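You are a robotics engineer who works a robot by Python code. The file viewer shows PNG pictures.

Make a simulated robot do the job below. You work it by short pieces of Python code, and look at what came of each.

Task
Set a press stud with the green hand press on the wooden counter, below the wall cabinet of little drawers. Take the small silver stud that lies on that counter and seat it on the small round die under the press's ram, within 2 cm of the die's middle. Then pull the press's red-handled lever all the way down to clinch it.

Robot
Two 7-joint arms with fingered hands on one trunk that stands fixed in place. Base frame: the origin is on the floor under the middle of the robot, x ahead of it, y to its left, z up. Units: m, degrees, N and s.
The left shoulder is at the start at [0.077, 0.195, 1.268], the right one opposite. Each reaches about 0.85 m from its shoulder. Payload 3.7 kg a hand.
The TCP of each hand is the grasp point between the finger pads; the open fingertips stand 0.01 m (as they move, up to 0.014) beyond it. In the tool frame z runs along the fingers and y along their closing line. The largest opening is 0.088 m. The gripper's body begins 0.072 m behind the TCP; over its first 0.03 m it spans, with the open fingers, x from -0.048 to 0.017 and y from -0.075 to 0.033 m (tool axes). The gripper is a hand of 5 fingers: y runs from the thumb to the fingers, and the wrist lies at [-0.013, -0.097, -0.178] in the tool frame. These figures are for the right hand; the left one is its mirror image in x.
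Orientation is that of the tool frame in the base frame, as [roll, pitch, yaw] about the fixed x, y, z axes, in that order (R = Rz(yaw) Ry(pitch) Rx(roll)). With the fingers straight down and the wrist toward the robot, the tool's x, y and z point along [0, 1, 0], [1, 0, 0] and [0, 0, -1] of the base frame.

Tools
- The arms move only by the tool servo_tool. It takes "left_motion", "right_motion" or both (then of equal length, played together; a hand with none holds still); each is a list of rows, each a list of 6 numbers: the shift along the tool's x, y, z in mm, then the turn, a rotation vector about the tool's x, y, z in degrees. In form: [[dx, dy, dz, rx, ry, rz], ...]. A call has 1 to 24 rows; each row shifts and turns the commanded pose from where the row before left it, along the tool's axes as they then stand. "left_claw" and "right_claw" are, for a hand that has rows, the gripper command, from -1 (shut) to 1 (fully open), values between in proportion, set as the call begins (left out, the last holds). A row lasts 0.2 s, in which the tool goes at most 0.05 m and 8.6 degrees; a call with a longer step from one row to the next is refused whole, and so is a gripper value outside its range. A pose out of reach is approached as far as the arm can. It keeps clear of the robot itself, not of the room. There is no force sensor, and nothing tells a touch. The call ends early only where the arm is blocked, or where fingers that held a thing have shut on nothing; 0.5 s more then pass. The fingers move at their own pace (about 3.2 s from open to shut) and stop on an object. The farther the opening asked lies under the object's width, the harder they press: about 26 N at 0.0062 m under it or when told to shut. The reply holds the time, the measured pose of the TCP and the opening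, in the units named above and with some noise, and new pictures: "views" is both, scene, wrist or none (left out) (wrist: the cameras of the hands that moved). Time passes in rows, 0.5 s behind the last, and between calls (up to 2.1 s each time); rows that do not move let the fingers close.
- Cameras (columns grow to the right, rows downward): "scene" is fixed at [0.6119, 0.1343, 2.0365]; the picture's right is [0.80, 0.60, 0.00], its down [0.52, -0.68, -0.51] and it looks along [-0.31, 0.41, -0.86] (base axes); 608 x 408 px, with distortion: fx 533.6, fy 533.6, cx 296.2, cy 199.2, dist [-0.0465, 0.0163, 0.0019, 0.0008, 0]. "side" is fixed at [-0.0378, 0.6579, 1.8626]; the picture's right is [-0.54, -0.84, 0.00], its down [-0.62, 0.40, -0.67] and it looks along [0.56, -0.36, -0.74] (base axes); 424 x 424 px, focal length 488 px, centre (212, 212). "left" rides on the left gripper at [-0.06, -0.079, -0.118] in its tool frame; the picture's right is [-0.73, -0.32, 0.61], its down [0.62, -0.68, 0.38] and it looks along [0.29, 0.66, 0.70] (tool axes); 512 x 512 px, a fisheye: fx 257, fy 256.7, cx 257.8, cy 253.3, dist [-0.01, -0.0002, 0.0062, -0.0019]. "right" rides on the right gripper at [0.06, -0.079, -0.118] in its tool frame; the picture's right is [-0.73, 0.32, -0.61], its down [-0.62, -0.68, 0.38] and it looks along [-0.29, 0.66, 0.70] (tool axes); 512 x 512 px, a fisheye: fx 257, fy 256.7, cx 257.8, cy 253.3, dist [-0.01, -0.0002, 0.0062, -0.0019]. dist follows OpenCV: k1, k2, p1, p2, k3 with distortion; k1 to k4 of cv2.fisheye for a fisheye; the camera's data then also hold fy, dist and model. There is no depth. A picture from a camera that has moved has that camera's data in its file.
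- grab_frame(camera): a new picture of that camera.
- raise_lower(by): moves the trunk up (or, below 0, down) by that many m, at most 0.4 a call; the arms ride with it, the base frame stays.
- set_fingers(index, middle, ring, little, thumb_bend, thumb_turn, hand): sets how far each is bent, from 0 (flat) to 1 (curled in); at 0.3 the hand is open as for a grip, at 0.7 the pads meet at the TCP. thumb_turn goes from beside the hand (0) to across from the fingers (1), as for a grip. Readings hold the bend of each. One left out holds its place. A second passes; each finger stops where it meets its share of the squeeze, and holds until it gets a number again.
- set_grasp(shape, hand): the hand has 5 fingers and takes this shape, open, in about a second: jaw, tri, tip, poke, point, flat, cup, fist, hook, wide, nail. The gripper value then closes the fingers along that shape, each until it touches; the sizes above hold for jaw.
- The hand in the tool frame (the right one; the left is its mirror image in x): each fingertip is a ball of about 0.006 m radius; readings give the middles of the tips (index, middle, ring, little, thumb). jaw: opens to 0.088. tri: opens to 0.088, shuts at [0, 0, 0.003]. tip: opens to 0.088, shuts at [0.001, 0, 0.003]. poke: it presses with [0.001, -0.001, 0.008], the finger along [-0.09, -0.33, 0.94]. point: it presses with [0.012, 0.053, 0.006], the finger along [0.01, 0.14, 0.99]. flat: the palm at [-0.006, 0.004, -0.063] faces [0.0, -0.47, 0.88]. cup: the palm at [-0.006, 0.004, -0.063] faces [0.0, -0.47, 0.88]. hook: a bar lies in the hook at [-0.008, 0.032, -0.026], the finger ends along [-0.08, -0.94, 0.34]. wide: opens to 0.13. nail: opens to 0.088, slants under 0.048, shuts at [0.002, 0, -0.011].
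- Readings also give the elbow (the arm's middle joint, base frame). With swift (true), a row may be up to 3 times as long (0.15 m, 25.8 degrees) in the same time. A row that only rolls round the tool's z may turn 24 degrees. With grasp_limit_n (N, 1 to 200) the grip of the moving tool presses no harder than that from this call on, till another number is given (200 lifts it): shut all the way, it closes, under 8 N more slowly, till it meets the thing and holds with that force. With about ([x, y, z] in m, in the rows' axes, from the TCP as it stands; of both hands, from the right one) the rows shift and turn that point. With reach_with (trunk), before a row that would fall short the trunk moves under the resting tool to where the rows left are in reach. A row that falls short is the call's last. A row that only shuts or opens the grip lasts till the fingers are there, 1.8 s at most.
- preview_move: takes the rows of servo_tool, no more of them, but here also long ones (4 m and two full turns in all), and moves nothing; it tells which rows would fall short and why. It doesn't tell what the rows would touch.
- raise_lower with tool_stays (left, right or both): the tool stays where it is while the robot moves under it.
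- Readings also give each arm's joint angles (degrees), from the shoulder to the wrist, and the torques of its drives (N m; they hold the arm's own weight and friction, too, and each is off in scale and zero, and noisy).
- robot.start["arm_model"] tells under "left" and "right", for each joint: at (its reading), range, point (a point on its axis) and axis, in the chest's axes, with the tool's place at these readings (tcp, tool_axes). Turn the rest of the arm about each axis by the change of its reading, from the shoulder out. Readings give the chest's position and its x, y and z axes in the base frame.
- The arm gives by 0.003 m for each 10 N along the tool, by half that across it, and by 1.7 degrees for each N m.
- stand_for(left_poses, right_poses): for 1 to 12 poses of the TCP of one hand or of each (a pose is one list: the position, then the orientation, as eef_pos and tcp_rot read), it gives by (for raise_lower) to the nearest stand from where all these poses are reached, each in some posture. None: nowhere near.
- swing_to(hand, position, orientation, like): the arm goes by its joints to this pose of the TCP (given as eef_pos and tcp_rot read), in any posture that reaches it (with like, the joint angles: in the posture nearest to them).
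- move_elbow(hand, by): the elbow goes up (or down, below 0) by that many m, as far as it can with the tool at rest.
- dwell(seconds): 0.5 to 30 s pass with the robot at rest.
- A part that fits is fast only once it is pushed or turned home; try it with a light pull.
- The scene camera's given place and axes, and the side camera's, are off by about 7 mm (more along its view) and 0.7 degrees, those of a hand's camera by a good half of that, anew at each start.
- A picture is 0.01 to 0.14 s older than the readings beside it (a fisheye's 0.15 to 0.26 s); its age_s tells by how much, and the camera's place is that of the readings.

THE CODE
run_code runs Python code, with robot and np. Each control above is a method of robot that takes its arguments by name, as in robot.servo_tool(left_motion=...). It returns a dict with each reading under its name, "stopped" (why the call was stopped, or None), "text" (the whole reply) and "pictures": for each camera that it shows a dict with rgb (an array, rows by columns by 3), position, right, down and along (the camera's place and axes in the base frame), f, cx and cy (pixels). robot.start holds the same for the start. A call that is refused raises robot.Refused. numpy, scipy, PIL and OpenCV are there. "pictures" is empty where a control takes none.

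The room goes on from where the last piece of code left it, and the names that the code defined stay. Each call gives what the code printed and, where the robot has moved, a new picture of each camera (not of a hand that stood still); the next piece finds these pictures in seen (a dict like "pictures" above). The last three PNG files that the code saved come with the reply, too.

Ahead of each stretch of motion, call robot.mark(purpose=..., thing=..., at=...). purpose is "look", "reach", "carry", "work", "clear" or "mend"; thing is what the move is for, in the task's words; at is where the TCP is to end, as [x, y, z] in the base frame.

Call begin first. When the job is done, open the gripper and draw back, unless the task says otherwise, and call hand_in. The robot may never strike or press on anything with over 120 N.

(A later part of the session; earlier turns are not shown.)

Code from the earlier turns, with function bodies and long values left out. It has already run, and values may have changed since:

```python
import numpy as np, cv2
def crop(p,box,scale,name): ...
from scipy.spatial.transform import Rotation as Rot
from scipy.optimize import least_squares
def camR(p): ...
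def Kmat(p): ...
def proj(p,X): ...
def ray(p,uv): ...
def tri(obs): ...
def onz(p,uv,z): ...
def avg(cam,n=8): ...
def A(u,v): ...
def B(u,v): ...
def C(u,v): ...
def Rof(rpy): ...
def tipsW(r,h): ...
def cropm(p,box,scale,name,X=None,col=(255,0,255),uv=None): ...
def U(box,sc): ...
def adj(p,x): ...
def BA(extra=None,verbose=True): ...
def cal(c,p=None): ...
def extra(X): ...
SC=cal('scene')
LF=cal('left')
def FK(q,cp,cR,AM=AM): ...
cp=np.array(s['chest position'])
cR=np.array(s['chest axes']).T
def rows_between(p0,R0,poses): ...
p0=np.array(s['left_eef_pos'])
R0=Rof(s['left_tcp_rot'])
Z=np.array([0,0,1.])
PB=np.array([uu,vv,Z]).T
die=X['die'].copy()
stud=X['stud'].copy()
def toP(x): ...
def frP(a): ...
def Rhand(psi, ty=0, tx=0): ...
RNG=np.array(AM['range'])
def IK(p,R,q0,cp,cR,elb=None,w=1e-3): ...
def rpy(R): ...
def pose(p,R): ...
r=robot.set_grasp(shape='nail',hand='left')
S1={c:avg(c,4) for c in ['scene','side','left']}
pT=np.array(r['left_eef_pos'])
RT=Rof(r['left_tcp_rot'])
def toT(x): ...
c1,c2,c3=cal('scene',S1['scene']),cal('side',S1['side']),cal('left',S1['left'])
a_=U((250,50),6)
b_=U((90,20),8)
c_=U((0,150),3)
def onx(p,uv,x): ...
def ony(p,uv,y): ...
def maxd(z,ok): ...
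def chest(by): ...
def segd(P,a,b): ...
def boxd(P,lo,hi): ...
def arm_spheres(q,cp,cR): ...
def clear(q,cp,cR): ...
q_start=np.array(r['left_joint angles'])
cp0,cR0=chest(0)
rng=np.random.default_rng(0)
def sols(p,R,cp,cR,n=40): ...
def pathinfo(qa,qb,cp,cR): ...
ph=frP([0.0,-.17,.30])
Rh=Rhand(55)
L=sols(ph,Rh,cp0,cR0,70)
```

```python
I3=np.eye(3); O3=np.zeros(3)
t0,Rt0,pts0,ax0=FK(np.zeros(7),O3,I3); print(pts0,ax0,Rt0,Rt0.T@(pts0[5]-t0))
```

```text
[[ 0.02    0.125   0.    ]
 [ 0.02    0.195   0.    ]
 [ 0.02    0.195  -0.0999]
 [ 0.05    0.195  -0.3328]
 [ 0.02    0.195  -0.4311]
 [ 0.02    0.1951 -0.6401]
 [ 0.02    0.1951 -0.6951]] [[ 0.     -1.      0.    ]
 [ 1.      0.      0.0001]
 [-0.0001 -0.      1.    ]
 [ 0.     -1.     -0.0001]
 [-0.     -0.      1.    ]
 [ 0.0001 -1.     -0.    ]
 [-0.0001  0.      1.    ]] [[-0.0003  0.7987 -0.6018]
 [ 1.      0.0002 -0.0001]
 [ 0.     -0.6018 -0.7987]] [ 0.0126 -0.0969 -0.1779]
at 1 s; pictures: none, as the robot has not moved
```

```python
def Rx(a): c,s_=np.cos(a),np.sin(a); return np.array([[1,0,0],[0,c,-s_],[0,s_,c]])
def Ry(a): c,s_=np.cos(a),np.sin(a); return np.array([[c,0,s_],[0,1,0],[-s_,0,c]])
def Rz(a): c,s_=np.cos(a),np.sin(a); return np.array([[c,-s_,0],[s_,c,0],[0,0,1]])
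SH=np.array([.02,.195,0]); UA=np.array([.03,0,-.3328]); FA=np.array([-.03,0,-.3073]); WT=np.array([.0126,-.0969,-.1779])
Rt0=Rot.from_matrix(Rt0).as_matrix()
def FK(q,cp,cR):
    a=np.radians(q); R3=cR@Ry(-a[0])@Rx(a[1])@Rz(a[2]); sh=cp+cR@SH; el=sh+R3@UA; R4=R3@Ry(-a[3]); w=el+R4@FA
    R7=R4@Rz(a[4])@Ry(-a[5])@Rz(a[6]); Rt=R7@Rt0
    return w-Rt@WT,Rt,np.array([sh,sh,sh+R3@[0,0,-.1],el,el+R4@[-.03,0,-.0983],w,w+R7@[0,0,-.055]]),None
def AIK(p,R,sw,cp,cR,flip=False,wneg=True):
    # sw: elbow swivel, 0 = down, 90 = out to the left, 180 = up
    w=p+R@WT; sh=cp+cR@SH; d=w-sh; D=np.linalg.norm(d); la,lf=np.linalg.norm(UA),np.linalg.norm(FA)
    c=(D*D-la*la-lf*lf)/(2*la*lf)
    if abs(c)>1: return None
    q4=np.arccos(c)+np.arctan2(.03,.3328)+np.arctan2(.03,.3073)
    n=d/D; dn=-Z+n*n[2]; dn/=np.linalg.norm(dn); lf_=np.cross(n,dn); e=np.cos(np.radians(sw))*dn+np.sin(np.radians(sw))*lf_
    w0=UA+Ry(-q4)@FA; n0=w0/np.linalg.norm(w0); e0=UA-n0*(UA@n0); e0/=np.linalg.norm(e0)
    R3=np.array([n,e,np.cross(n,e)]).T@np.array([n0,e0,np.cross(n0,e0)])
    a=Rot.from_matrix(cR.T@R3).as_euler('YXZ',degrees=True); q1,q2,q3=-a[0],a[1],a[2]
    if flip: q1,q2,q3=q1+180,180-q2,q3+180
    b=Rot.from_matrix((R3@Ry(-q4)).T@R@Rt0.T).as_euler('ZYZ',degrees=True); q5,q6,q7=b[0],-b[1],b[2]
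    if not wneg: q5,q6,q7=q5+180,-q6,q7+180
    return (np.array([q1,q2,q3,np.degrees(q4),q5,q6,q7])+180)%360-180
def swivel(q,cp,cR):
    pts=FK(q,cp,cR)[2]; n=pts[5]-pts[1]; n/=np.linalg.norm(n); dn=-Z+n*n[2]; dn/=np.linalg.norm(dn); e=pts[3]-pts[1]
    return np.degrees(np.arctan2(e@np.cross(n,dn),e@dn))
def marg(q): return float(np.minimum(q-RNG[:,0],RNG[:,1]-q).min())
print(swivel(q_start,cp0,cR0),AIK(p0,R0,swivel(q_start,cp0,cR0),cp0,cR0,True))
SWS=list(range(-90,211,15))
def table(p,R,by,skip=()):
    cp,cR=chest(by); out=''
    for sw in SWS:
        q=AIK(p,R,sw,cp,cR)
        if q is None: return 'far'
        m=np.minimum(q-RNG[:,0],RNG[:,1]-q); m[4]=99
        if m.min()<2: out+='  J%d'%(m.argmin()+1); continue
        out+='%4d'%(1000*min(v for k,v in clear(q,cp,cR).items() if k not in skip))
    return out
print(' '*16+''.join('%4d'%a for a in SWS))
for by in (0,-.1,-.15,-.2):
    for psi in (0,20,40,60): print('%5.2f pick  %3d '%(by,psi),table(stud,Rhand(psi),by))
    for psi in (0,20,40,60,80): print('%5.2f place %3d '%(by,psi),table(die,Rhand(psi,30),by))
```

```text
80.28726857691855 [  9.6635 122.9564  34.6888  76.7134 117.1511 -93.9059   6.0869]
                 -90 -75 -60 -45 -30 -15   0  15  30  45  60  75  90 105 120 135 150 165 180 195 210
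 0.00 pick    0    16  16  16  16  16  16  16  16  16  16  16   6 -17 -36 -45 -39  J3  J3  J3  J3  J3
 0.00 pick   20    35  35  35  35  35  35  35  35  35  35  35  14  -5 -16 -19 -13  J3  J3  J3  J3  J3
 0.00 pick   40    52  52  52  52  52  52  52  52  52  52  50  37  28  25  27  31  J3  J3  J3  J3  J3
 0.00 pick   60  far
 0.00 place   0    11  18  18  18  18  18  18  18  18  18  18  18  18  18  J1  J1  J3  J3  J3  J3 -61
 0.00 place  20    17  17  17  17  17  17  17  17  17  17  17  17  17  17  J1  J3  J3  J3  J3  J3 -63
 0.00 place  40    22  22  22  22  22  22  22  22  22  22  22  22  22  22  J1  J3  J3  J3  J3  J3 -28
 0.00 place  60    23  23  23  23  23  23  23  23  23  23  23  23  23  23   7  J3  J3  J3  J3  J3  J3
 0.00 place  80    18  18  18  18  18  18  18  18  18  18  18  18  18   5  J7  J3  J3  J3  J3  J3  J3
-0.10 pick    0    16  16  16  16  16   3  -3   2  16  11   2  -5  -9 -34  J3  J3  J3  J3  J3  J3  16
-0.10 pick   20    35  35  35  35  22   6  -1   5  18  32  19  10  -4 -34 -52  J3  J3  J3  J3  J3  35
-0.10 pick   40    35  41  52  52  31  16  10  12  27  46  31  21   0 -20 -48  J3  J3  J3  J3  J3  52
-0.10 pick   60    24  30  40  53  44  32  27  32  44  57  40  29  15  -8 -21  J3  J3  J3  J3  J3  61
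-0.10 place   0    13  18  18  17  -4 -17 -20  -7  14  18  18  18  18  J1  J1  J1  J1  J1 -14 -44 -71
-0.10 place  20    17  17  17  13 -11 -24 -16  -1  17  17  17  17  17  J1  J1  J1  J1  J1 -40 -67 -59
-0.10 place  40    22  22  22  11 -14 -19 -10   0  16  22  22  22  22  J1  J1  J1  J1  J1 -70 -50 -23
-0.10 place  60    23  23  23  11 -11 -16 -12  -5   9  23  23  23  23  J1  J1  J1  J1  J1 -40  -9  14
-0.10 place  80    18  18  18  13 -10 -20 -21 -17  -5  17  18  18  18  J1  J1  J1  J3  J3  J3  18  18
-0.15 pick    0    16  16  16   2 -30 -43 -45 -46 -31   1  -2  -9 -12  J3  J3  J3  J3  J3  J3  16  16
-0.15 pick   20    24  30  35   5 -25 -40 -45 -49 -30   3  13   4   0 -28  J3  J3  J3  J3  J3  35  35
-0.15 pick   40    11  17  29  12 -18 -38 -47 -41 -21  10  21  10   3 -22  J3  J3  J3  J3  J3  J3  52
-0.15 pick   60    -1   4  15  23  -5 -23 -29 -23  J6  J6  26  14   8  -9  J3  J3  J3  J3  J3  J3  46
-0.15 place   0    13  J6  J6  J6  J6  J6 -46 -38 -13  17  18  18  J1  J1  J1  J1  J1  J1  J1 -55 -72
-0.15 place  20    17  17  17 -32 -50 -51 -52 -31  -7  17  17  17  J1  J1  J1  J1  J1  J1  J1 -71 -52
-0.15 place  40    22  22  13 -33 -46 -58 -45 -29  -9  17  22  22  J1  J1  J1  J1  J1  J1  J1 -43 -18
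-0.15 place  60    23  23  14 -24 -42 -58 -47 -35 -20   3  23  23  23  J1  J1  J1  J1  J1  J1  -4  17
-0.15 place  80    18  18  18 -15 -40 -58 -60 -53 -37  -9  18  18  18  J1  J1  J1  J1  J1   4  18  18
-0.20 pick    0    13  16  12 -34 -69 -81 -80 -77 -69 -34  -8 -12  J1  J1  J1  J1  J1  J1  16  16  16
-0.20 pick   20     0   4  13 -33 -69 -77 -80 -82 -69 -33   5  -1  -3  J1  J1  J1  J3  J3  J3  35  35
-0.20 pick   40    -9  -5   3 -27 -61 -80 -86  J6  J6  J6  11   2  -1  J3  J3  J3  J3  J3  J3  52  50
-0.20 pick   60   -22 -19  -9 -16 -48 -68  J6  J6  J6  J6  J6   2  -1  -4  J3  J3  J3  J3  J3  67  35
-0.20 place   0    J6  J6  J6  J6  J6  J6  J6 -59 -37  -4  18  18  J1  J1  J1  J1  J1  J1  J1  J1 -62
-0.20 place  20    17  17  J6  J6  J6  J6 -76 -58 -32   1  17  17  J1  J1  J1  J1  J1  J1  J1  J1 -41
-0.20 place  40    22  22 -14 -69 -80 -76 -77 -55 -34  -4  22  22  J1  J1  J1  J1  J1  J1  J1  J1 -10
-0.20 place  60    23  23 -16 -73 -71 -79 -82 -65 -49 -20  20  23  J1  J1  J1  J1  J1  J1  J1  J1  23
-0.20 place  80    18  18 -15 -57 -70 -78 -84  J6  J6  J6  J6  18  J1  J1  J1  J1  J1  J1  J1  J1  18
at 1 s; pictures: none, as the robot has not moved
```

```python
def clear(q,cp,cR,hand=False):
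    S,t,R,pts=arm_spheres(q,cp,cR)
    if hand: S=np.r_[S,[(*(t+R@a),rr) for a,rr in [([.013,0,-.06],.045),([0,.045,-.005],.018),([0,-.05,-.005],.018)]]]
    Pp=toP(S[:,:3]); rad=S[:,3]
    d={'handle':segd(Pp,np.array([-.194,0,.319]),np.array([-.1165,0,.268]))-.014,
       'lever':np.minimum(segd(Pp,np.array([-.1165,0,.268]),np.array([-.029,0,.206])),segd(Pp,np.array([.064,0,.165]),np.array([-.029,0,.206])))-.008,
       'head':boxd(Pp,[-.022,-.019,.09],[.13,.019,.165]),'cnt':boxd(Pp,[.068,-.075,0],[.1,0,.1]),
       'counter':boxd(Pp,[-.23,-1,-.9],[.39,1,-.024]),'sew':boxd(Pp,[-.08,-.8,-.03],[.13,-.37,.3]),
       'right':segd(S[:,:3],np.array([.44,.04,1.47]),np.array([.33,.05,1.62]))-.08}
    return {k:round(float((v-rad).min()),3) for k,v in d.items()}
def pathinfo(qa,qb,cp,cR,n=21):
    m=1; T=[]
    for a in np.linspace(0,1,n):
        q=qa*(1-a)+qb*a; m=min(m,min(clear(q,cp,cR,True).values())); T.append(FK(q,cp,cR)[0])
    T=np.array(T)
    return m,segd(T,T[0],T[-1]).max(),np.linalg.norm(np.diff(T,axis=0),axis=1).sum(),min(T[0,2],T[-1,2])-T[:,2].min()
res=[]; goal=stud+[0,0,.06]
import time; t_=time.time()
while time.time()-t_<40:
    x=rng.uniform([-.25,-.4,.08,-45,0,-40],[.1,-.12,.55,60,70,150])
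    p=frP(x[:3]); R=Rhand(x[3],0,x[4])
    for wn in (True,False):
        q=AIK(p,R,x[5],cp0,cR0,False,wn)
        if q is None or marg(q)<6: continue
        if min(clear(q,cp0,cR0,True).values())<.03: continue
        if min(clear(.35*q_start+.65*q,cp0,cR0,True).values())<.02: continue
        m,dev,Ln,sink=pathinfo(q_start,q,cp0,cR0)
        if m>.02 and dev<.2: res.append((Ln+np.linalg.norm(goal-p),m,dev,x,q))
res.sort(key=lambda a:a[0]); print(len(res))
for a in [a for a in res if a[3][5]<75][:15]+[a for a in res if a[3][5]>=75][:10]: print(np.round(a[:3],3),np.round(a[3],2),np.round(a[4]))
```

```text
295
[0.635 0.044 0.026] [  0.04  -0.13   0.35 -39.94  29.86  71.9 ] [ -2.  86.  29.  93.  79. -45.   8.]
[0.636 0.096 0.015] [ -0.04  -0.13   0.49 -28.26  39.33  60.49] [  6.  88.  40. 110.  60. -65.  34.]
[0.648 0.073 0.03 ] [ -0.13  -0.15   0.41 -24.42  26.21  61.12] [  3.  83.  43. 131.  59. -87.  49.]
[0.659 0.053 0.027] [  0.    -0.13   0.45 -24.72  49.56  68.02] [-35.  83.  69. 112.  40. -49.  47.]
[0.661 0.039 0.04 ] [ -0.1   -0.16   0.37 -22.97  42.16  70.07] [-31.  78.  60. 135.  33. -67.  59.]
[0.665 0.035 0.031] [ -0.15  -0.13   0.32 -44.23   3.01  54.04] [  5.  75.  39. 122.  78. -94.  23.]
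[0.671 0.056 0.033] [ -0.01  -0.14   0.47 -37.37  55.14  64.15] [-33.  80.  68. 110.  55. -35.  31.]
[0.674 0.064 0.051] [ -0.03  -0.15   0.49 -44.03  41.61  49.42] [ 32.  80.  19. 104.  73. -60.  12.]
[0.679 0.064 0.015] [ -0.01  -0.13   0.51 -16.89  59.68  67.42] [-18.  86.  55. 117.  25. -57.  58.]
[0.68  0.031 0.073] [  0.02  -0.16   0.39 -35.15  30.21  62.38] [ 34.  81.   2. 100.  64. -58.  21.]
[0.681 0.079 0.04 ] [ -0.17  -0.17   0.39 -34.2   15.32  62.29] [ 18.  85.  28. 129.  73. -89.  44.]
[0.681 0.032 0.054] [ -0.03  -0.17   0.46 -30.35  49.57  57.05] [ 16.  78.  26. 115.  44. -56.  38.]
[0.682 0.074 0.068] [ -0.01  -0.14   0.45 -39.89  30.72  59.4 ] [ 43.  85.   0.  99.  75. -63.  15.]
[0.682 0.088 0.045] [ -0.17  -0.13   0.4  -42.56  26.99  54.88] [-31.  74.  80. 133.  76. -75.  30.]
[0.683 0.03  0.059] [ -0.13  -0.14   0.31 -38.93  28.58  65.48] [-40.  67.  70. 133.  61. -59.  32.]
[0.624 0.04  0.036] [ -0.01  -0.13   0.33 -28.74  16.16  75.39] [-38.  88.  63. 103.  68. -63.  30.]
[0.736 0.032 0.092] [ -0.11  -0.22   0.36 -27.71  37.82  79.38] [ 13.  87.  10. 134.  34. -68.  67.]
[0.737 0.051 0.064] [ -0.13  -0.22   0.41 -39.28  51.04  75.27] [-50.  82.  77. 136.  33. -50.  63.]
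[0.777 0.028 0.129] [-0.13 -0.14  0.3   0.94  6.52 79.53] [  97.   87.  -71.  128.   59. -101.   78.]
[0.815 0.034 0.17 ] [  0.06  -0.17   0.27 -40.15   3.07  95.52] [ 131.   72. -124.   74.   97.  -54.    4.]
[0.829 0.031 0.177] [  0.    -0.21   0.29 -44.09   4.23  89.58] [ 129.   75. -115.   87.   89.  -58.   14.]
[0.833 0.029 0.159] [-0.12 -0.16  0.32  8.65  7.52 83.94] [ 128.   79. -102.  121.   60. -105.   85.]
[0.837 0.034 0.163] [-0.08 -0.16  0.33 17.02  6.25 86.05] [ 132.   75. -108.  112.   60. -106.   87.]
[0.858 0.036 0.179] [ -0.07  -0.22   0.33 -20.95  15.46  82.09] [121.  81. -97. 114.  57. -76.  58.]
[0.859 0.048 0.19 ] [ -0.02  -0.16   0.34 -43.15  17.31  76.21] [ 162.   90. -136.  100.   82.  -57.   14.]
at 1 s; pictures: none, as the robot has not moved
```

```python
piv=np.array([.10,0,.15]); hc=np.array([-.158,0,.296]); slope=33.8
def lever_pose(ang,psi,tx,depth=.035,lean=0):
    Rl=Ry(np.radians(-ang)); c=piv+Rl@(hc-piv)
    R=PB@Ry(np.radians(slope-ang-lean))@PB.T@Rhand(psi,0,tx)
    return frP(c)+R@[0,0,depth],R
print(toP(lever_pose(25,90,0,0)[0]),PB.T@lever_pose(0,90,0)[1])
print(' '*22+''.join('%4d'%a for a in SWS))
for by in (-.06,):
  for psi in (90,60,-60,-90):
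    for tx in (0,28):
      for ang in (0,20,40):
        p,R=lever_pose(ang,psi,tx); print('%5.2f %4d %3d ang%3d '%(by,psi,tx,ang),table(p,R,by,('handle','lever')))
```

```text
[-0.1955 -0.      0.1733] [[-0.831  -0.     -0.5563]
 [-0.      1.      0.    ]
 [ 0.5563  0.     -0.831 ]]
                       -90 -75 -60 -45 -30 -15   0  15  30  45  60  75  90 105 120 135 150 165 180 195 210
-0.06   90   0 ang  0   110 111 109 123  J6  J6  J6  J6  J6  J6  J6  J6  J1  J1  J1  J1  J1  J1  J1 115  75
-0.06   90   0 ang 20   121 130 130 124  J6  J6  J6  J6  J6  J6  J6  J6  J1  J1  J1  J1  J1  J1  J1 102  54
-0.06   90   0 ang 40    J2  J2 114 100  78  J6  J6  J6  J6  J6  J6  J6  J6  J1  J1  J1  J7  J7  J7  J7  81
-0.06   90  28 ang  0   102 111 111 119 109  81  J6  J6  J6  J6  J6  J6  J6  J1  J1  J1  J3  J3  J3  89  43
-0.06   90  28 ang 20    J2  J2  J2 122  92  70  J6  J6  J6  J6  J6  J6  J6  J1  J1  J3  J3  J3  J3  J3  37
-0.06   90  28 ang 40    J2  J2  J2  J2  78  66  J6  J6  J6  J6  J6  J6  J6  J6  J3  J3  J3  J3  J3  J7  J7
-0.06   60   0 ang  0    93 131 123 136  J6  J6  J6  J6  J6  J6  J6  J1  J1  J1  J1  J1  J1  J1  J1  98  57
-0.06   60   0 ang 20   112 155 158 123  J6  J6  J6  J6  J6  J6  J6  J6  J1  J1  J1  J1  J1  J1  J1  90  41
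-0.06   60   0 ang 40    J2  J2  J2 111  96  89  J6  J6  J6  J6  J6  J6  J1  J1  J1  J1  J1  J7  J7 146  90
-0.06   60  28 ang  0    J2 137 138 138 120  J6  J6  J6  J6  J6  J6  J6  J1  J1  J1  J1  J1  J1  J1  J1  20
-0.06   60  28 ang 20    J2  J2  J2 142 110  89  J6  J6  J6  J6  J6  J6  J6  J1  J1  J1  J1  J1  J3  74  19
-0.06   60  28 ang 40    J2  J2  J2  J2  J2 110 106 103  J6  J6  J6  J6  J6  J1  J3  J3  J3  J3  J3  J3  J3
-0.06  -60   0 ang  0    J6  J6  J6  J6  J6  J6  J6  J6  J6  J6 193  J1  J1  J1  J1  J1  J1  J1  J1 191 167
-0.06  -60   0 ang 20    J6  J6  J6  J6  J6  J6  J6  J6  J6 164 164  J1  J1  J1  J1  J1  J1  J1  J1  J1 164
-0.06  -60   0 ang 40    J6  J6  J6  J6  J6  J6  J6  J6 122 149 154 154  J1  J1  J1  J1  J1  J1  J1  J7  J7
-0.06  -60  28 ang  0    J6  J6  J6  J6  J6  J6  J6  J6 158 199 199  J1  J1  J1  J1  J1  J1  J1  J1  J1 188
-0.06  -60  28 ang 20    J6  J6  J6  J6  J6  J6  J6 108 140 176 176 176  J1  J1  J1  J1  J1  J1  J1  J1 176
-0.06  -60  28 ang 40    J6  J6  J6  J6  J6  J6  82  98 112 122 122 122  J1  J1  J1  J1  J1  J1  J1  J7  J7
-0.06  -90   0 ang  0    J6  J6  J6  J6  J6  J6  J6  J6  J6  J6  J6  J1  J1  J1  J1  J1  J1  J1  J1 169 169
-0.06  -90   0 ang 20    J6  J6  J6  J6  J6  J6  J6  J6  J6  J6 138 138  J1  J1  J1  J1  J1  J1  J1 138 138
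-0.06  -90   0 ang 40    J6  J6  J6  J6  J6  J6  J6  J6  J6 126 126 126  J1  J1  J1  J1  J1  J1  J1  J7  J7
-0.06  -90  28 ang  0    J6  J6  J6  J6  J6  J6  J6  J6 143 160 160  J1  J1  J1  J1  J1  J1  J1  J1 160  J6
-0.06  -90  28 ang 20    J6  J6  J6  J6  J6  J6  J6  J6 110 136 136 136  J1  J1  J1  J1  J1  J1  J1 136 136
-0.06  -90  28 ang 40    J6  J6  J6  J6  J6  J6  J6  J6  81 100 118 127  J1  J1  J1  J1  J1  J1  J1  J7  J7
at 1 s; pictures: none, as the robot has not moved
```

```python
from scipy.optimize import minimize
def plan(x):
    qv=AIK(frP(x[:3]),Rhand(x[3]*100,0,x[4]*100),x[5]*100,cp0,cR0); qh=AIK(PH,RH,x[6]*100,cp0,cR0); return qv,qh
def cost(x,verbose=False):
    qv,qh=plan(x)
    if qv is None or qh is None: return 10
    a=pathinfo(q_start,qv,cp0,cR0,11); b=pathinfo(qv,qh,cp0,cR0,15)
    if verbose: print(np.round(x,3),np.round(qv),np.round(qh),np.round(a,3),np.round(b,3))
    return a[2]+b[2]+8*max(0,.06-a[0])+8*max(0,.06-b[0])+.02*max(0,12-marg(qv))+.02*max(0,10-marg(qh))+.0005*(np.abs(qv-q_start).sum()+np.abs(qh-qv).sum())
PH=frP([.06,-.165,.125]); RH=Rhand(40)
best=[]
for x0 in ([-.13,-.15,.41,-.24,.26,.55,.3],[-.15,-.2,.3,0,.3,.45,.4],[-.1,-.2,.35,0,.45,.3,.2]):
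    x0=np.array(x0); o=minimize(cost,x0,method='Nelder-Mead',options=dict(maxfev=600,initial_simplex=np.r_[[x0],x0+np.diag([.04,-.04,-.04,.15,.15,-.15,.15])]))
    print(o.fun); cost(o.x,True); best.append((o.fun,o.x))
```

```text
1.7769166704628838
[-0.102 -0.092  0.476 -0.419  0.295  0.267  0.444] [ 38.  71.  33. 112.  72. -94.  12.] [  54.   44.  -21.   68.   10. -101.   73.] [0.06 0.04 0.16 0.  ] [-0.064  0.042  0.405  0.   ]
1.9013153609751312
[-0.097 -0.195  0.266 -0.118  0.256  0.22   0.212] [  29.   32.   14.  131.    5. -102.   23.] [  52.   32.    0.   68.  -12. -101.   59.] [-0.049  0.137  0.484  0.007] [0.049 0.023 0.22  0.   ]
1.8738627238059167
[-0.082 -0.153  0.297 -0.043  0.313  0.12   0.175] [  32.   26.   21.  132.   -4. -101.   14.] [  52.   30.    4.   68.  -15. -101.   57.] [-0.047  0.121  0.44   0.005] [0.048 0.028 0.233 0.   ]
at 1 s; pictures: none, as the robot has not moved
```

```python
qh=AIK(PH,RH,25,cp0,cR0)
res=[]; t_=time.time()
while time.time()-t_<35:
    x=rng.uniform([-.35,-.45,.08,-60,-10,-20],[.1,-.08,.55,60,80,100])
    p=frP(x[:3]); R=Rhand(x[3],0,x[4]); q=AIK(p,R,x[5],cp0,cR0)
    if q is None or marg(q)<4: continue
    if any(min(clear(k,cp0,cR0,True).values())<.01 for k in (q,.35*q_start+.65*q,.3*qh+.7*q)): continue
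    a=pathinfo(q_start,q,cp0,cR0,11); b=pathinfo(q,qh,cp0,cR0,15)
    res.append((min(a[0],b[0]),a[2]+b[2],max(a[1],b[1]),x,q))
res.sort(key=lambda a:-a[0]); print(len(res))
for a in res[:20]: print(np.round(a[:3],3),np.round(a[3],2),np.round(a[4]))
```

```text
1477
[0.033 1.207 0.251] [-0.02 -0.2   0.51 27.51 25.67 99.43] [ 144.   50. -117.   82.   52. -108.   80.]
[0.033 1.176 0.27 ] [  0.02  -0.12   0.55 -59.91   5.17   6.13] [ 132.   42.  -32.   15.   44. -105.  -43.]
[0.03  1.177 0.26 ] [ 0.05 -0.12  0.54 18.03  0.25 48.97] [ 126.   44.  -65.   37.   34. -107.   34.]
[0.03  1.243 0.276] [ 0.   -0.23  0.54 20.21 25.03 93.57] [ 140.   47. -108.   72.   50. -102.   69.]
[0.03  1.115 0.25 ] [ -0.02  -0.29   0.49 -13.51   2.01  77.68] [128.  48. -88.  65.  70. -96.  41.]
[0.028 1.137 0.187] [-0.19 -0.27  0.45  3.95  0.64 99.65] [ 149.   53. -112.  106.   87. -107.   89.]
[0.028 1.161 0.21 ] [-0.06 -0.17  0.5  25.71 10.87 96.48] [ 154.   54. -122.   86.   69. -109.   80.]
[0.028 1.192 0.201] [ -0.17  -0.36   0.5  -34.72  10.41  87.82] [136.  50. -92.  95.  80. -89.  53.]
[0.027 1.111 0.235] [ -0.02  -0.22   0.51 -24.15  -3.97  82.12] [ 140.   51. -104.   59.   88.  -93.   24.]
[0.027 1.081 0.24 ] [ 0.03 -0.21  0.46 -0.32 -4.8  79.12] [129.  50. -95.  52.  71. -96.  40.]
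[0.027 1.108 0.253] [ 0.02 -0.21  0.48 -9.56 -9.67 68.28] [ 127.   46.  -83.   43.   69. -102.   26.]
[0.027 1.194 0.207] [ 0.04 -0.1   0.49 39.01  7.02 94.83] [ 146.   52. -122.   60.   65. -104.   72.]
[0.026 1.192 0.233] [  0.01  -0.24   0.52 -22.86  14.49  95.09] [ 152.   53. -124.   70.   87.  -70.   33.]
[0.026 1.22  0.221] [  0.05  -0.15   0.54 -23.65  13.04  89.43] [ 156.   56. -129.   56.   96.  -71.   14.]
[0.026 1.152 0.206] [ -0.17  -0.33   0.5  -18.13  10.68  84.59] [ 132.   50.  -86.   98.   72. -103.   65.]
[0.025 1.157 0.205] [ -0.09  -0.18   0.53 -19.95   0.19  88.4 ] [ 165.   57. -126.   81.   95.  -92.   38.]
[0.025 1.29  0.254] [ 0.07 -0.09  0.54 32.45 15.34 90.94] [ 144.   49. -117.   51.   56.  -97.   59.]
[0.025 1.161 0.275] [  0.03  -0.17   0.54 -17.5   -3.33  33.8 ] [ 123.   41.  -49.   34.   40. -105.    5.]
[0.024 1.241 0.277] [ 0.03 -0.23  0.54 13.02 14.8  87.91] [ 136.   45. -103.   59.   58.  -96.   57.]
[0.024 1.149 0.201] [ -0.02  -0.16   0.52 -46.64   4.92  89.26] [ 164.   58. -135.   64.  113.  -77.   -3.]
at 1 s; pictures: none, as the robot has not moved
```

```python
for sw in (-30,-15,0,15,25,40): print(sw,np.round(AIK(PH,RH,sw,cp0,cR0)),clear(AIK(PH,RH,sw,cp0,cR0),cp0,cR0,True))
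for a in [a for a in res if a[4][0]<90][:10]: print(np.round(a[:3],3),np.round(a[3],2),np.round(a[4]))
def cost2(y,verbose=False):
    qv=y[:7]*100; qh=AIK(PH,RH,y[7]*100,cp0,cR0)
    a=pathinfo(q_start,qv,cp0,cR0,15); b=pathinfo(qv,qh,cp0,cR0,15)
    t,R,_,_=FK(qv,cp0,cR0); rot=Rot.from_matrix(R0.T@R).magnitude()+Rot.from_matrix(R.T@RH).magnitude()
    if verbose: print(np.round(qv),np.round(qh),round(y[7]*100),toP(t),np.round(rpy(R)),np.round(a,3),np.round(b,3))
    return a[2]+b[2]+15*max(0,.055-a[0])+15*max(0,.055-b[0])+.02*max(0,8-marg(qv))+.02*max(0,10-marg(qh))+.1*rot+.0003*(np.abs(qv-q_start).sum()+np.abs(qh-qv).sum())+5*max(0,a[1]-.15)+5*max(0,b[3]-.02)
best=[]
for y0 in ([10,55,25,135,30,-90,40,5],[30,45,10,130,20,-100,40,0],[20,60,10,130,40,-80,40,-10]):
    y0=np.array(y0)/100; o=minimize(cost2,y0,method='Nelder-Mead',options=dict(maxfev=800,initial_simplex=np.r_[[y0],y0-np.eye(8)*.12]))
    print(o.fun); cost2(o.x,True); best.append((o.fun,o.x))
```

```text
-30 [ 62.   7.  41.  68. -56. -85.  35.] {'handle': 0.139, 'lever': 0.103, 'head': 0.093, 'cnt': 0.05, 'counter': 0.136, 'sew': 0.079, 'right': 0.269}
-15 [ 57.  13.  29.  68. -44. -91.  41.] {'handle': 0.124, 'lever': 0.103, 'head': 0.093, 'cnt': 0.05, 'counter': 0.136, 'sew': 0.079, 'right': 0.286}
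0 [ 54.  21.  18.  68. -31. -97.  48.] {'handle': 0.104, 'lever': 0.103, 'head': 0.093, 'cnt': 0.05, 'counter': 0.136, 'sew': 0.079, 'right': 0.297}
15 [  52.   29.    6.   68.  -17. -100.   56.] {'handle': 0.079, 'lever': 0.085, 'head': 0.093, 'cnt': 0.05, 'counter': 0.136, 'sew': 0.079, 'right': 0.304}
25 [  52.   34.   -3.   68.   -8. -102.   62.] {'handle': 0.06, 'lever': 0.067, 'head': 0.093, 'cnt': 0.05, 'counter': 0.136, 'sew': 0.079, 'right': 0.305}
40 [  53.   42.  -16.   68.    6. -102.   71.] {'handle': 0.028, 'lever': 0.036, 'head': 0.093, 'cnt': 0.05, 'counter': 0.136, 'sew': 0.079, 'right': 0.305}
[-0.009  0.908  0.141] [ -0.1   -0.16   0.09 -57.98  73.79 -14.29] [ 17.  -1.  65.  94.  99. -77. -86.]
[-0.013  0.816  0.139] [  0.04  -0.17   0.18 -38.13  71.39   6.19] [ 18.  19.  40.  88.  99. -33. -81.]
[-0.016  0.821  0.119] [  0.02  -0.18   0.15 -43.71  66.86 -15.21] [ 27.   7.  54.  90.  80. -54. -77.]
[-0.018  1.212  0.261] [ -0.2   -0.11   0.09 -25.66  73.85  23.71] [ -25.   -7.   36.  121.  155.  -24. -140.]
[-0.026  1.198  0.204] [ -0.31  -0.14   0.1  -57.74  58.16  39.03] [-34.  -9.  44. 136. 110. -49. -82.]
[-0.026  0.774  0.093] [  0.02  -0.17   0.08 -49.73  43.63  45.71] [  4.  43.  19.  84.  94. -28. -53.]
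[-0.027  1.226  0.221] [ -0.3   -0.13   0.09 -56.61  72.5   39.74] [ -33.   -8.   41.  124.  134.  -52. -106.]
[-0.029  1.28   0.313] [ -0.22  -0.26   0.08 -22.16  62.92  -5.87] [-18.  -6.   6. 126. -86. -14.  80.]
[-0.029  0.846  0.099] [  0.08  -0.22   0.13 -41.53  57.53  46.39] [ 16.  44.   5.  77. 126.  -9. -83.]
[-0.03   1.337  0.359] [-0.21 -0.3   0.14 -7.42 71.98 -5.73] [  -6.   -3.   -8.  121. -101.  -41.   81.]
2.5121232525522568
[  28.   25.   27.  153.    5. -114.   30.] [  52.   37.   -7.   68.   -4. -102.   65.] 30 [-0.183  -0.1445  0.311 ] [148.  18. 130.] [-0.01   0.114  0.409  0.005] [0.049 0.06  0.338 0.   ]
2.508704392080847
[  24.   30.   21.  150.    6. -111.   14.] [  52.   37.   -7.   68.   -4. -102.   64.] 29 [-0.1747 -0.1532  0.2867] [149.  -6. 121.] [-0.016  0.121  0.438  0.007] [0.05  0.044 0.304 0.   ]
2.6256251909289747
[  15.   42.    9.  151.   14. -103.   37.] [  52.   37.   -8.   68.   -3. -102.   65.] 31 [-0.2075 -0.209   0.2433] [153.  -3. 111.] [-0.016  0.142  0.511  0.013] [0.048 0.031 0.305 0.   ]
at 1 s; pictures: none, as the robot has not moved
```

```python
def Rv(ax,a):
    c,s_=np.cos(a),np.sin(a); M=np.zeros((len(a),3,3)); i,j,k={'x':(0,1,2),'y':(1,2,0),'z':(2,0,1)}[ax]
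    M[:,i,i]=1; M[:,j,j]=c; M[:,k,k]=c; M[:,j,k]=-s_; M[:,k,j]=s_; return M
UP=np.array([[0,0,-z] for z in (.1,.15,.2,.25,.29)]+[[.015,0,-.315],list(UA)]); UR=[.05,.05,.05,.052,.052,.052,.055]
FP=np.array([[-.015,0,-.03]]+[[-.03,0,-z] for z in (.06,.1,.13,.16,.19,.22,.26,.3073)]); FR=[.05,.05,.052,.06,.066,.068,.06,.045,.045]
HP=np.array([[.013,-.055,-.122],[-.06,-.085,-.125],[.013,0,-.06],[0,.045,-.005],[0,-.05,-.005]]); HR=[.045,.025,.04,.015,.015]
RAD=np.array(UR+FR+HR)
def batch(Q,cp,cR):
    a=np.radians(Q).T; R3=cR@Rv('y',-a[0])@Rv('x',a[1])@Rv('z',a[2]); sh=cp+cR@SH; el=sh+R3@UA; R4=R3@Rv('y',-a[3]); w=el+R4@FA
    Rt=R4@Rv('z',a[4])@Rv('y',-a[5])@Rv('z',a[6])@Rt0; t=w-Rt@WT
    S=np.concatenate([sh+np.einsum('nij,kj->nki',R3,UP),el[:,None]+np.einsum('nij,kj->nki',R4,FP),t[:,None]+np.einsum('nij,kj->nki',Rt,HP)],1)
    W=S.reshape(-1,3); Pp=toP(W)
    d=np.stack([segd(Pp,np.array([-.194,0,.319]),np.array([-.1165,0,.268]))-.014,
       np.minimum(segd(Pp,np.array([-.1165,0,.268]),np.array([-.029,0,.206])),segd(Pp,np.array([.064,0,.165]),np.array([-.029,0,.206])))-.008,
       boxd(Pp,[-.022,-.019,.09],[.13,.019,.165]),boxd(Pp,[.068,-.075,0],[.1,0,.1]),
       boxd(Pp,[-.23,-1,-.9],[.39,1,-.024]),boxd(Pp,[-.08,-.8,-.03],[.13,-.37,.3]),
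       segd(W,np.array([.44,.04,1.47]),np.array([.33,.05,1.62]))-.08, .2-Pp[:,0]],1).reshape(len(Q),-1,8)-RAD[None,:,None]
    return t,Rt,d.min(1)
def legs(qs,cp,cR,n=20):
    out=[]
    for qa,qb in zip(qs[:-1],qs[1:]):
        a=np.linspace(0,1,n)[:,None]; T,Rt,d=batch(qa*(1-a)+qb*a,cp,cR)
        rot=np.arccos(np.clip((np.einsum('nij,nij->n',Rt[:-1],Rt[1:])-1)/2,-1,1)).sum()
        out.append((d.min(),segd(T,T[0],T[-1]+1e-9).max(),np.linalg.norm(np.diff(T,axis=0),axis=1).sum(),min(T[0,2],T[-1,2])-T[:,2].min(),rot,d.min(0).argmin()))
    return np.array(out)
Rg=Rhand(45); goal=stud+[0,0,.10]
def cost3(y,verbose=False):
    qs=[q_start]+list(y.reshape(-1,7)*100); o=legs(qs,cp0,cR0); t,R,pts,_=FK(qs[-1],cp0,cR0); sw=swivel(qs[-1],cp0,cR0)
    c=o[:,2].sum()+1.1*np.linalg.norm(t-goal)+.12*(o[:,4].sum()+1.1*np.arccos(np.clip((np.trace(R.T@Rg)-1)/2,-1,1)))
    c+=2000*(np.maximum(0,.055-o[:,0])**2).sum()+100*(np.maximum(0,o[:,1]-.16)**2).sum()+sum(.005*(np.maximum(0,8-np.minimum(q-RNG[:,0],RNG[:,1]-q))**2).sum()+.003*max(0,35-q[3])**2 for q in qs[1:])
    c+=.003*max(0,sw-15)**2+.0003*np.sqrt(np.diff(qs,axis=0)**2+4).sum()+100*max(0,.14-toP(t)[2])**2
    if verbose:
        for q,oo in zip(qs[1:],o): t,R,_,_=FK(q,cp0,cR0); print('  ',np.round(q),toP(t),np.round(rpy(R)),round(swivel(q,cp0,cR0)),np.round(oo,3))
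        print('  total',o[:,2].sum()+np.linalg.norm(t-goal))
    return c
qh=AIK(PH,RH,10,cp0,cR0); best=[]
for y0 in ([[140,51,-104,59,88,-93,24],qh],[[128,48,-88,65,70,-96,41],qh],[[40,88,0,99,75,-63,15],[110,50,-80,60,70,-90,30],qh],[[60,100,-20,99,95,-83,15],[120,55,-90,70,80,-90,30],qh],[[40,88,0,99,75,-63,15],qh]):
    o=minimize(cost3,np.array(y0,float).ravel()/100,method='BFGS',options=dict(maxiter=120,eps=1e-4)); print(o.fun); cost3(o.x,True); best.append(o.x)
```

```text
0.9421952999871502
   [ 20.  91.  36.  93.  90. -95.  11.] [-0.0869 -0.0505  0.4645] [172.   4.  96.] 50 [0.131 0.013 0.152 0.    0.186 0.   ]
   [  40.   65.   38.  102.   64. -107.   13.] [-0.0678 -0.0342  0.4292] [161.  12. 104.] 16 [0.055 0.009 0.048 0.    0.298 0.   ]
  total 0.6072461271680736
0.941386162103396
   [ 20.  89.  36.  93.  90. -97.   9.] [-0.0854 -0.0447  0.459 ] [172.   5.  95.] 48 [0.127 0.015 0.16  0.    0.18  0.   ]
   [  38.   64.   40.  101.   66. -107.   10.] [-0.0675 -0.0307  0.4207] [162.  12. 102.] 16 [0.055 0.008 0.048 0.    0.275 0.   ]
  total 0.6082288118011383
1.088693534891384
   [ 23.  85.  34.  77.  87. -94.   5.] [-0.0203  0.0063  0.4218] [172.  17. 103.] 42 [0.131 0.029 0.246 0.    0.414 0.   ]
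   [ 72.  77.  -5.  54.  75. -96.  -8.] [0.0419 0.0369 0.395 ] [173.  22. 105.] 29 [0.083 0.008 0.077 0.    0.101 0.   ]
   [ 89.  70.  -9.  37.  61. -97. -17.] [0.073  0.0471 0.3762] [174.  24. 107.] 15 [0.055 0.004 0.039 0.    0.048 0.   ]
  total 0.7186823032798725
1.236742726684866
   [ 45.  91.  17.  96.  89. -95.  18.] [-0.1025 -0.049   0.5009] [166.   8.  99.] 44 [0.154 0.032 0.138 0.    0.351 0.   ]
   [ 114.   65.  -51.   54.   64. -100.   16.] [ 0.04   -0.0801  0.4824] [-179.   15.  120.] 38 [0.056 0.042 0.185 0.032 0.52  0.   ]
   [ 106.   36.  -21.   34.  -14. -107.   35.] [ 0.08   -0.1217  0.4479] [180.  -4. 169.] 15 [0.054 0.024 0.086 0.    0.915 0.   ]
  total 0.781658846465408
21.0263128207943
   [ 50.  81.  -4. 102.  75. -63.  15.] [-0.0342 -0.1794  0.456 ] [146.   1.  90.] 55 [0.062 0.087 0.277 0.001 0.67  0.   ]
   [ 65.  15.   4.  73. -22. -99.  53.] [ 0.0357 -0.325   0.2501] [177.  15. 162.] 4 [-0.044  0.085  0.327  0.     1.327  0.   ]
  total 0.861992039567301
at 1 s; pictures: none, as the robot has not moved
```

```python
def cost4(y,verbose=False):
    t=toP(FK(y[-7:]*100,cp0,cR0)[0])
    return cost3(y,verbose)+300*max(0,t[2]-.17)**2+300*max(0,t[1]+.15)**2
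best=[]
for y0 in ([[140,51,-104,59,88,-93,24],qh],[[110,35,-50,55,40,-100,30],qh],[[100,30,-20,70,20,-105,20],qh],
           [[40,88,0,99,75,-63,15],[110,40,-60,60,50,-90,30],qh],[[40,70,30,99,65,-100,15],[100,25,-20,70,20,-100,30],qh],[[60,70,10,90,65,-100,15],[95,20,-10,90,0,-100,30],qh]):
    o=minimize(cost4,np.array(y0,float).ravel()/100,method='BFGS',options=dict(maxiter=150,eps=1e-4)); print(o.fun); cost4(o.x,True); best.append(o.x)
```

```text
1.887030725801718
   [ 142.   65. -108.   61.   94. -101.   25.] [-0.0199 -0.1127  0.4425] [-162.    8.  120.] 75 [0.083 0.171 0.529 0.089 1.279 0.   ]
   [  63.   21.   15.   58.  -28. -104.   50.] [ 0.0525 -0.1954  0.1453] [-171.   -3.  177.] -2 [0.046 0.156 0.494 0.    1.378 5.   ]
  total 1.121610382334207
1.6108735426857614
   [ 118.   56.  -15.   51.   20. -108.    4.] [0.034  0.0193 0.5768] [169.  15. 131.] -5 [0.055 0.161 0.535 0.113 0.962 0.   ]
   [  74.   12.   47.   61.  -58. -100.   22.] [ 0.0377 -0.1499  0.1717] [-163.   -6.  170.] -39 [0.054 0.081 0.481 0.    0.913 0.   ]
  total 1.1311053820269046
1.6104244329381288
   [ 119.   56.  -20.   43.   19. -108.    5.] [0.0482 0.0169 0.5365] [178.  14. 136.] 1 [0.055 0.162 0.569 0.105 1.079 0.   ]
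   [  75.   16.   40.   50.  -56. -103.   29.] [ 0.0429 -0.1532  0.1717] [-162.  -11.  173.] -32 [0.053 0.07  0.436 0.    0.848 0.   ]
  total 1.1175585998939872
1.336037933056267
   [  87.   89.  -26.   91.   84. -101.   18.] [-0.0786 -0.0214  0.4824] [172.   9. 106.] 42 [0.145 0.07  0.249 0.004 0.45  0.   ]
   [ 119.   53.  -51.   34.   43. -107.   16.] [ 0.0537 -0.0746  0.4603] [-167.    6.  136.] 35 [0.055 0.02  0.157 0.007 0.649 0.   ]
   [  78.   23.   24.   35.  -44. -102.   36.] [ 0.0594 -0.1555  0.1693] [-164.  -16.  170.] -17 [0.054 0.052 0.327 0.    0.742 0.   ]
  total 0.8363314300602803
1.3268134776145468
   [ 91.  91. -32.  94.  86. -98.  24.] [-0.0879 -0.0312  0.479 ] [172.  11. 109.] 45 [0.138 0.074 0.249 0.003 0.495 0.   ]
   [ 119.   51.  -58.   35.   45. -107.   23.] [ 0.0534 -0.0996  0.4549] [-166.    4.  141.] 43 [0.055 0.021 0.172 0.008 0.704 0.   ]
   [  77.   26.   17.   35.  -33. -102.   39.] [ 0.069  -0.1568  0.1705] [-164.  -13.  171.] -9 [0.054 0.049 0.313 0.    0.623 7.   ]
  total 0.8341569958277268
1.323771793178723
   [  98.   90.  -39.   93.   84. -101.   26.] [-0.0872 -0.0322  0.4723] [175.  11. 111.] 46 [0.132 0.082 0.272 0.006 0.525 0.   ]
   [ 118.   49.  -61.   35.   45. -107.   26.] [ 0.0547 -0.1174  0.4418] [-166.    0.  143.] 48 [0.054 0.019 0.176 0.002 0.69  0.   ]
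   [  77.   27.   13.   35.  -27. -100.   38.] [ 0.0733 -0.165   0.1707] [-164.  -11.  167.] -4 [0.054 0.045 0.297 0.    0.511 7.   ]
  total 0.8445198866201652
at 1 s; pictures: none, as the robot has not moved
```

```python
x,e=tri([(SC,(500,157)),(LF,(183,355))]); print('cabinet corner',toP(x),e)
assert toP(x)[0]>.2
QS=best[-1].reshape(-1,7)*100
def state(r):
    global cur,cp,cR,qc,pT,RT
    cur=r; cp=np.array(r['chest position']); cR=Rot.from_matrix(np.array(r['chest axes']).T).as_matrix(); qc=np.array(r['left_joint angles']); pT=np.array(r['left_eef_pos']); RT=Rof(r['left_tcp_rot'])
    d=batch(qc[None],cp,cR)[2][0]
    print('t',r['t'],'stopped',r['stopped'],'tcp',pT,'P',toP(pT),r['left_tcp_rot'],'w',r['left_gripper_width'],'\n   q',qc,'sw',round(swivel(qc,cp,cR)),'tq',r['left_joint torques'],'chest',cp,'\n   clear',np.round(d,3))
robot.mark(purpose="reach",thing="small silver stud",at=[float(a) for a in stud])
for q in QS:
    t,R,_,_=FK(q,cp0,cR0)
    r=robot.swing_to(hand='left',position=[float(a) for a in t],orientation=rpy(R),like=[float(a) for a in q]); state(r)
    if r['stopped'] or np.abs(qc-q).max()>7: print('differs',r['text']); break
```

```text
cabinet corner [0.2311 0.0374 0.3446] [array([-0.3,  0.7]), array([-0.5,  0.2])]
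t 3.0 stopped None tcp [0.3985 0.5362 1.3799] P [-0.0878 -0.0315  0.4714] [174.5, 11.4, 111.0] w 0.0874 
   q [ 40.5 124.1 -17.8  93.5 118.9 -64.8  18.4] sw 95 tq [1.83, 14.0, 8.27, -3.56, -0.04, 0.42, 0.21] chest [0.0562 0.0005 1.2714] 
   clear [0.137 0.183 0.304 0.384 0.47  0.355 0.324 0.231]
differs t: 3.0
left_eef_pos: [0.3985, 0.5362, 1.3799]
left_tcp_rot: [174.5, 11.4, 111.0]
left_gripper_width: 0.0874
left_shape: nail
left_bend: [0.31, 0.93, 0.95, 0.96, 0.3, 0.97]
left_fingertips: [[-0.0002, 0.0485, 0.0023], [0.008, -0.003, -0.0403], [0.0206, -0.0067, -0.0465], [0.0311, -0.0071, -0.0524], [0.0008, -0.0505, 0.0013]]
left_joint angles: [40.5, 124.1, -17.8, 93.5, 118.9, -64.8, 18.4]
left_joint torques: [1.83, 14.0, 8.27, -3.56, -0.04, 0.42, 0.21]
left_elbow: [-0.0042, 0.4787, 1.4297]
right_eef_pos: [0.4296, 0.0474, 1.4514]
right_tcp_rot: [-180.0, -0.1, 90.0]
right_gripper_width: 0.0878
right_shape: jaw
right_bend: [0.3, 0.3, 0.3, 0.3, 0.3, 0.97]
right_fingertips: [[0.0051, 0.0494, 0.0025], [-0.0086, 0.0504, 0.0036], [-0.0236, 0.0505, -0.0004], [-0.036, 0.0479, -0.0153], [0.0, -0.0499, 0.001]]
right_joint angles: [145.5, 15.0, -84.4, 89.2, -77.0, 99.0, -104.1]
right_joint torques: [9.58, 2.68, 6.56, -5.01, -0.5, -0.21, -0.02]
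right_elbow: [0.2848, -0.2531, 1.5228]
trunk travel left (down, up): [-0.286, 0.129]
chest position: [0.0562, 0.0005, 1.2714]
chest axes: [[0.996, 0.0, -0.0891], [0.0, 1.0, 0.0001], [0.0891, -0.0001, 0.996]]
at 3 s; pictures: scene, left, side
```

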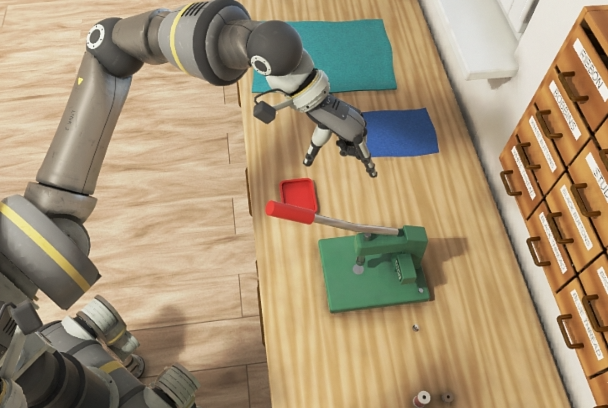

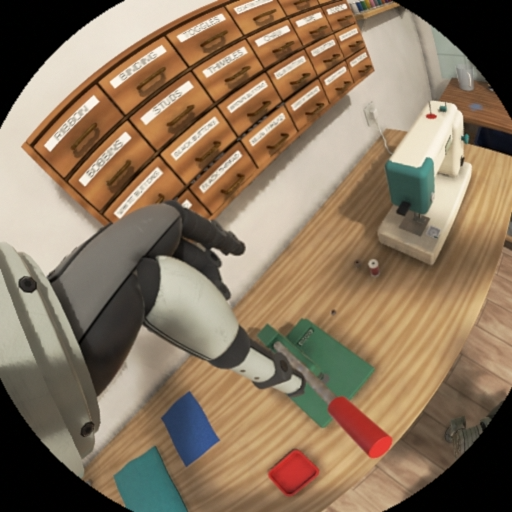

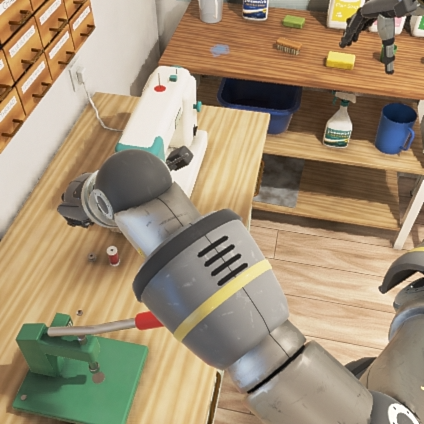

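```python
V1=avg('left',6); r1=cur; SV1=avg('scene',4)
def allpost(p,R,qfrom,cp,cR,step=15):
    for flip in (False,True):
      for wn in (True,False):
        for sw in range(-180,180,step):
            q=AIK(p,R,sw,cp,cR,flip,wn)
            if q is None or marg(q)<0: continue
            o=legs([qfrom,q],cp,cR,30)[0]
            if o[1]<.24: print(flip,wn,sw,np.round(q),np.round(o,3))
for P_,R_ in [([.055,-.16,.44],Rhand(15,0,5)),([.04,-.19,.42],Rhand(15,0,10))]:
    print(P_,toP(frP(P_)+R_@WT)); allpost(frP(P_),R_,qc,cp,cR)
for psi in (0,20,40):
    print(robot.preview_move(left_motion=rows_between(pT,RT,[(frP([.04,-.19,.42]),Rhand(15,0,10)),(frP([.06,-.19,.15]),Rhand(psi))]))['text'])
```

```text
[0.055, -0.16, 0.44] [-0.0565 -0.1768  0.6088]
False True -60 [103.   3.  52.  64. -75. -86.  -6.] [-0.034  0.224  0.562  0.003  2.015  0.   ]
False True -45 [ 98.   9.  39.  64. -63. -94.  -3.] [-0.036  0.191  0.467  0.002  1.658  0.   ]
False True -30 [  93.   15.   27.   64.  -50. -100.    2.] [-0.038  0.163  0.406  0.003  1.354  0.   ]
False True -15 [  90.   22.   15.   64.  -36. -106.    8.] [-0.039  0.143  0.37   0.009  1.1    0.   ]
False True 0 [  89.   30.    3.   64.  -21. -110.   16.] [-0.037  0.132  0.353  0.022  0.899  0.   ]
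False True 15 [  90.   38.  -10.   64.   -5. -112.   24.] [-0.031  0.128  0.349  0.041  0.761  0.   ]
False True 30 [  93.   45.  -25.   64.   11. -111.   33.] [-0.02   0.13   0.355  0.061  0.712  0.   ]
False True 45 [  99.   51.  -43.   64.   26. -109.   42.] [0.001 0.136 0.371 0.082 0.762 0.   ]
False True 60 [ 109.   56.  -64.   64.   41. -104.   49.] [0.027 0.147 0.398 0.105 0.884 0.   ]
False True 75 [123.  58. -88.  64.  54. -98.  55.] [0.051 0.161 0.435 0.131 1.052 0.   ]
False True 90 [ 137.   56. -113.   64.   67.  -91.   59.] [0.052 0.176 0.483 0.158 1.246 0.   ]
False True 105 [ 148.   52. -135.   64.   79.  -83.   61.] [0.04  0.193 0.542 0.183 1.451 0.   ]
False False 60 [ 109.   56.  -64.   64. -139.  104. -131.] [0.027 0.229 0.786 0.028 6.459 0.   ]
False False 75 [ 123.   58.  -88.   64. -126.   98. -125.] [0.051 0.22  0.797 0.039 6.405 0.   ]
False False 90 [ 137.   56. -113.   64. -113.   91. -121.] [0.052 0.213 0.829 0.049 6.366 0.   ]
False False 105 [ 148.   52. -135.   64. -101.   83. -119.] [0.04  0.207 0.877 0.058 6.333 0.   ]
True True 75 [-57. 122.  92.  64.  54. -98.  55.] [0.079 0.077 0.266 0.    0.889 0.   ]
True True 90 [-43. 124.  67.  64.  67. -91.  59.] [0.087 0.052 0.23  0.    0.78  7.   ]
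True True 105 [-32. 128.  45.  64.  79. -83.  61.] [0.087 0.04  0.216 0.    0.729 7.   ]
True True 120 [-25. 134.  27.  64.  92. -75.  62.] [0.087 0.037 0.214 0.    0.711 7.   ]
True True 135 [-22. 141.  12.  64. 105. -66.  60.] [0.087 0.039 0.216 0.    0.711 7.   ]
[0.04, -0.19, 0.42] [-0.0853 -0.2105  0.5784]
False True -60 [ 98.  -5.  53.  75. -76. -80.  -7.] [-0.046  0.208  0.534  0.     2.08   0.   ]
False True -45 [ 92.   1.  41.  75. -65. -89.  -4.] [-0.047  0.175  0.438  0.     1.705  0.   ]
False True -30 [ 87.   8.  29.  75. -53. -97.   1.] [-0.049  0.148  0.381  0.     1.393  0.   ]
False True -15 [  83.   16.   17.   75.  -40. -104.    8.] [-0.05   0.129  0.352  0.001  1.139  0.   ]
False True 0 [  81.   25.    6.   75.  -26. -109.   16.] [-0.053  0.12   0.341  0.011  0.939  0.   ]
False True 15 [  82.   34.   -6.   75.  -11. -112.   26.] [-0.047  0.119  0.342  0.031  0.797  0.   ]
False True 30 [  84.   42.  -20.   75.    5. -113.   36.] [-0.038  0.123  0.351  0.051  0.731  0.   ]
False True 45 [  90.   50.  -37.   75.   20. -111.   46.] [-0.021  0.13   0.367  0.07   0.763  0.   ]
False True 60 [ 101.   56.  -57.   75.   34. -106.   55.] [0.008 0.141 0.391 0.09  0.873 0.   ]
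False True 75 [ 116.   59.  -83.   75.   48. -100.   62.] [0.041 0.155 0.426 0.114 1.035 0.   ]
False True 90 [ 133.   58. -109.   75.   60.  -92.   67.] [0.044 0.169 0.47  0.14  1.229 0.   ]
False True 105 [ 146.   54. -132.   75.   72.  -84.   71.] [0.032 0.182 0.526 0.164 1.436 0.   ]
False False 45 [  90.   50.  -37.   75. -160.  111. -134.] [-0.021  0.226  0.794  0.019  6.564  0.   ]
False False 60 [ 101.   56.  -57.   75. -146.  106. -125.] [0.008 0.216 0.787 0.031 6.485 0.   ]
False False 75 [ 116.   59.  -83.   75. -132.  100. -118.] [0.041 0.208 0.795 0.042 6.431 0.   ]
False False 90 [ 133.   58. -109.   75. -120.   92. -113.] [0.044 0.203 0.826 0.051 6.395 0.   ]
False False 105 [ 146.   54. -132.   75. -108.   84. -109.] [0.032 0.199 0.88  0.06  6.366 0.   ]
True True 75 [ -64.  121.   97.   75.   48. -100.   62.] [0.056 0.071 0.273 0.    0.945 0.   ]
True True 90 [-47. 122.  71.  75.  60. -92.  67.] [0.1   0.043 0.235 0.    0.82  0.   ]
True True 105 [-34. 126.  48.  75.  72. -84.  71.] [0.103 0.031 0.223 0.    0.761 7.   ]
True True 120 [-25. 133.  29.  75.  83. -75.  73.] [0.103 0.031 0.223 0.    0.739 7.   ]
True True 135 [-21. 141.  14.  75.  94. -65.  74.] [0.103 0.035 0.227 0.    0.735 7.   ]
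every row is in reach
left fingertips at the last pose, as now bent (base frame): [[0.65, 0.562, 1.057], [0.608, 0.531, 1.099], [0.597, 0.538, 1.105], [0.589, 0.545, 1.111], [0.58, 0.492, 1.058]]
every row is in reach
left fingertips at the last pose, as now bent (base frame): [[0.636, 0.572, 1.057], [0.607, 0.528, 1.099], [0.594, 0.531, 1.105], [0.585, 0.535, 1.111], [0.594, 0.482, 1.058]]
every row is in reach
left fingertips at the last pose, as now bent (base frame): [[0.62, 0.576, 1.057], [0.607, 0.525, 1.099], [0.594, 0.524, 1.105], [0.584, 0.524, 1.111], [0.611, 0.478, 1.058]]
at 3 s; pictures: scene, side
```

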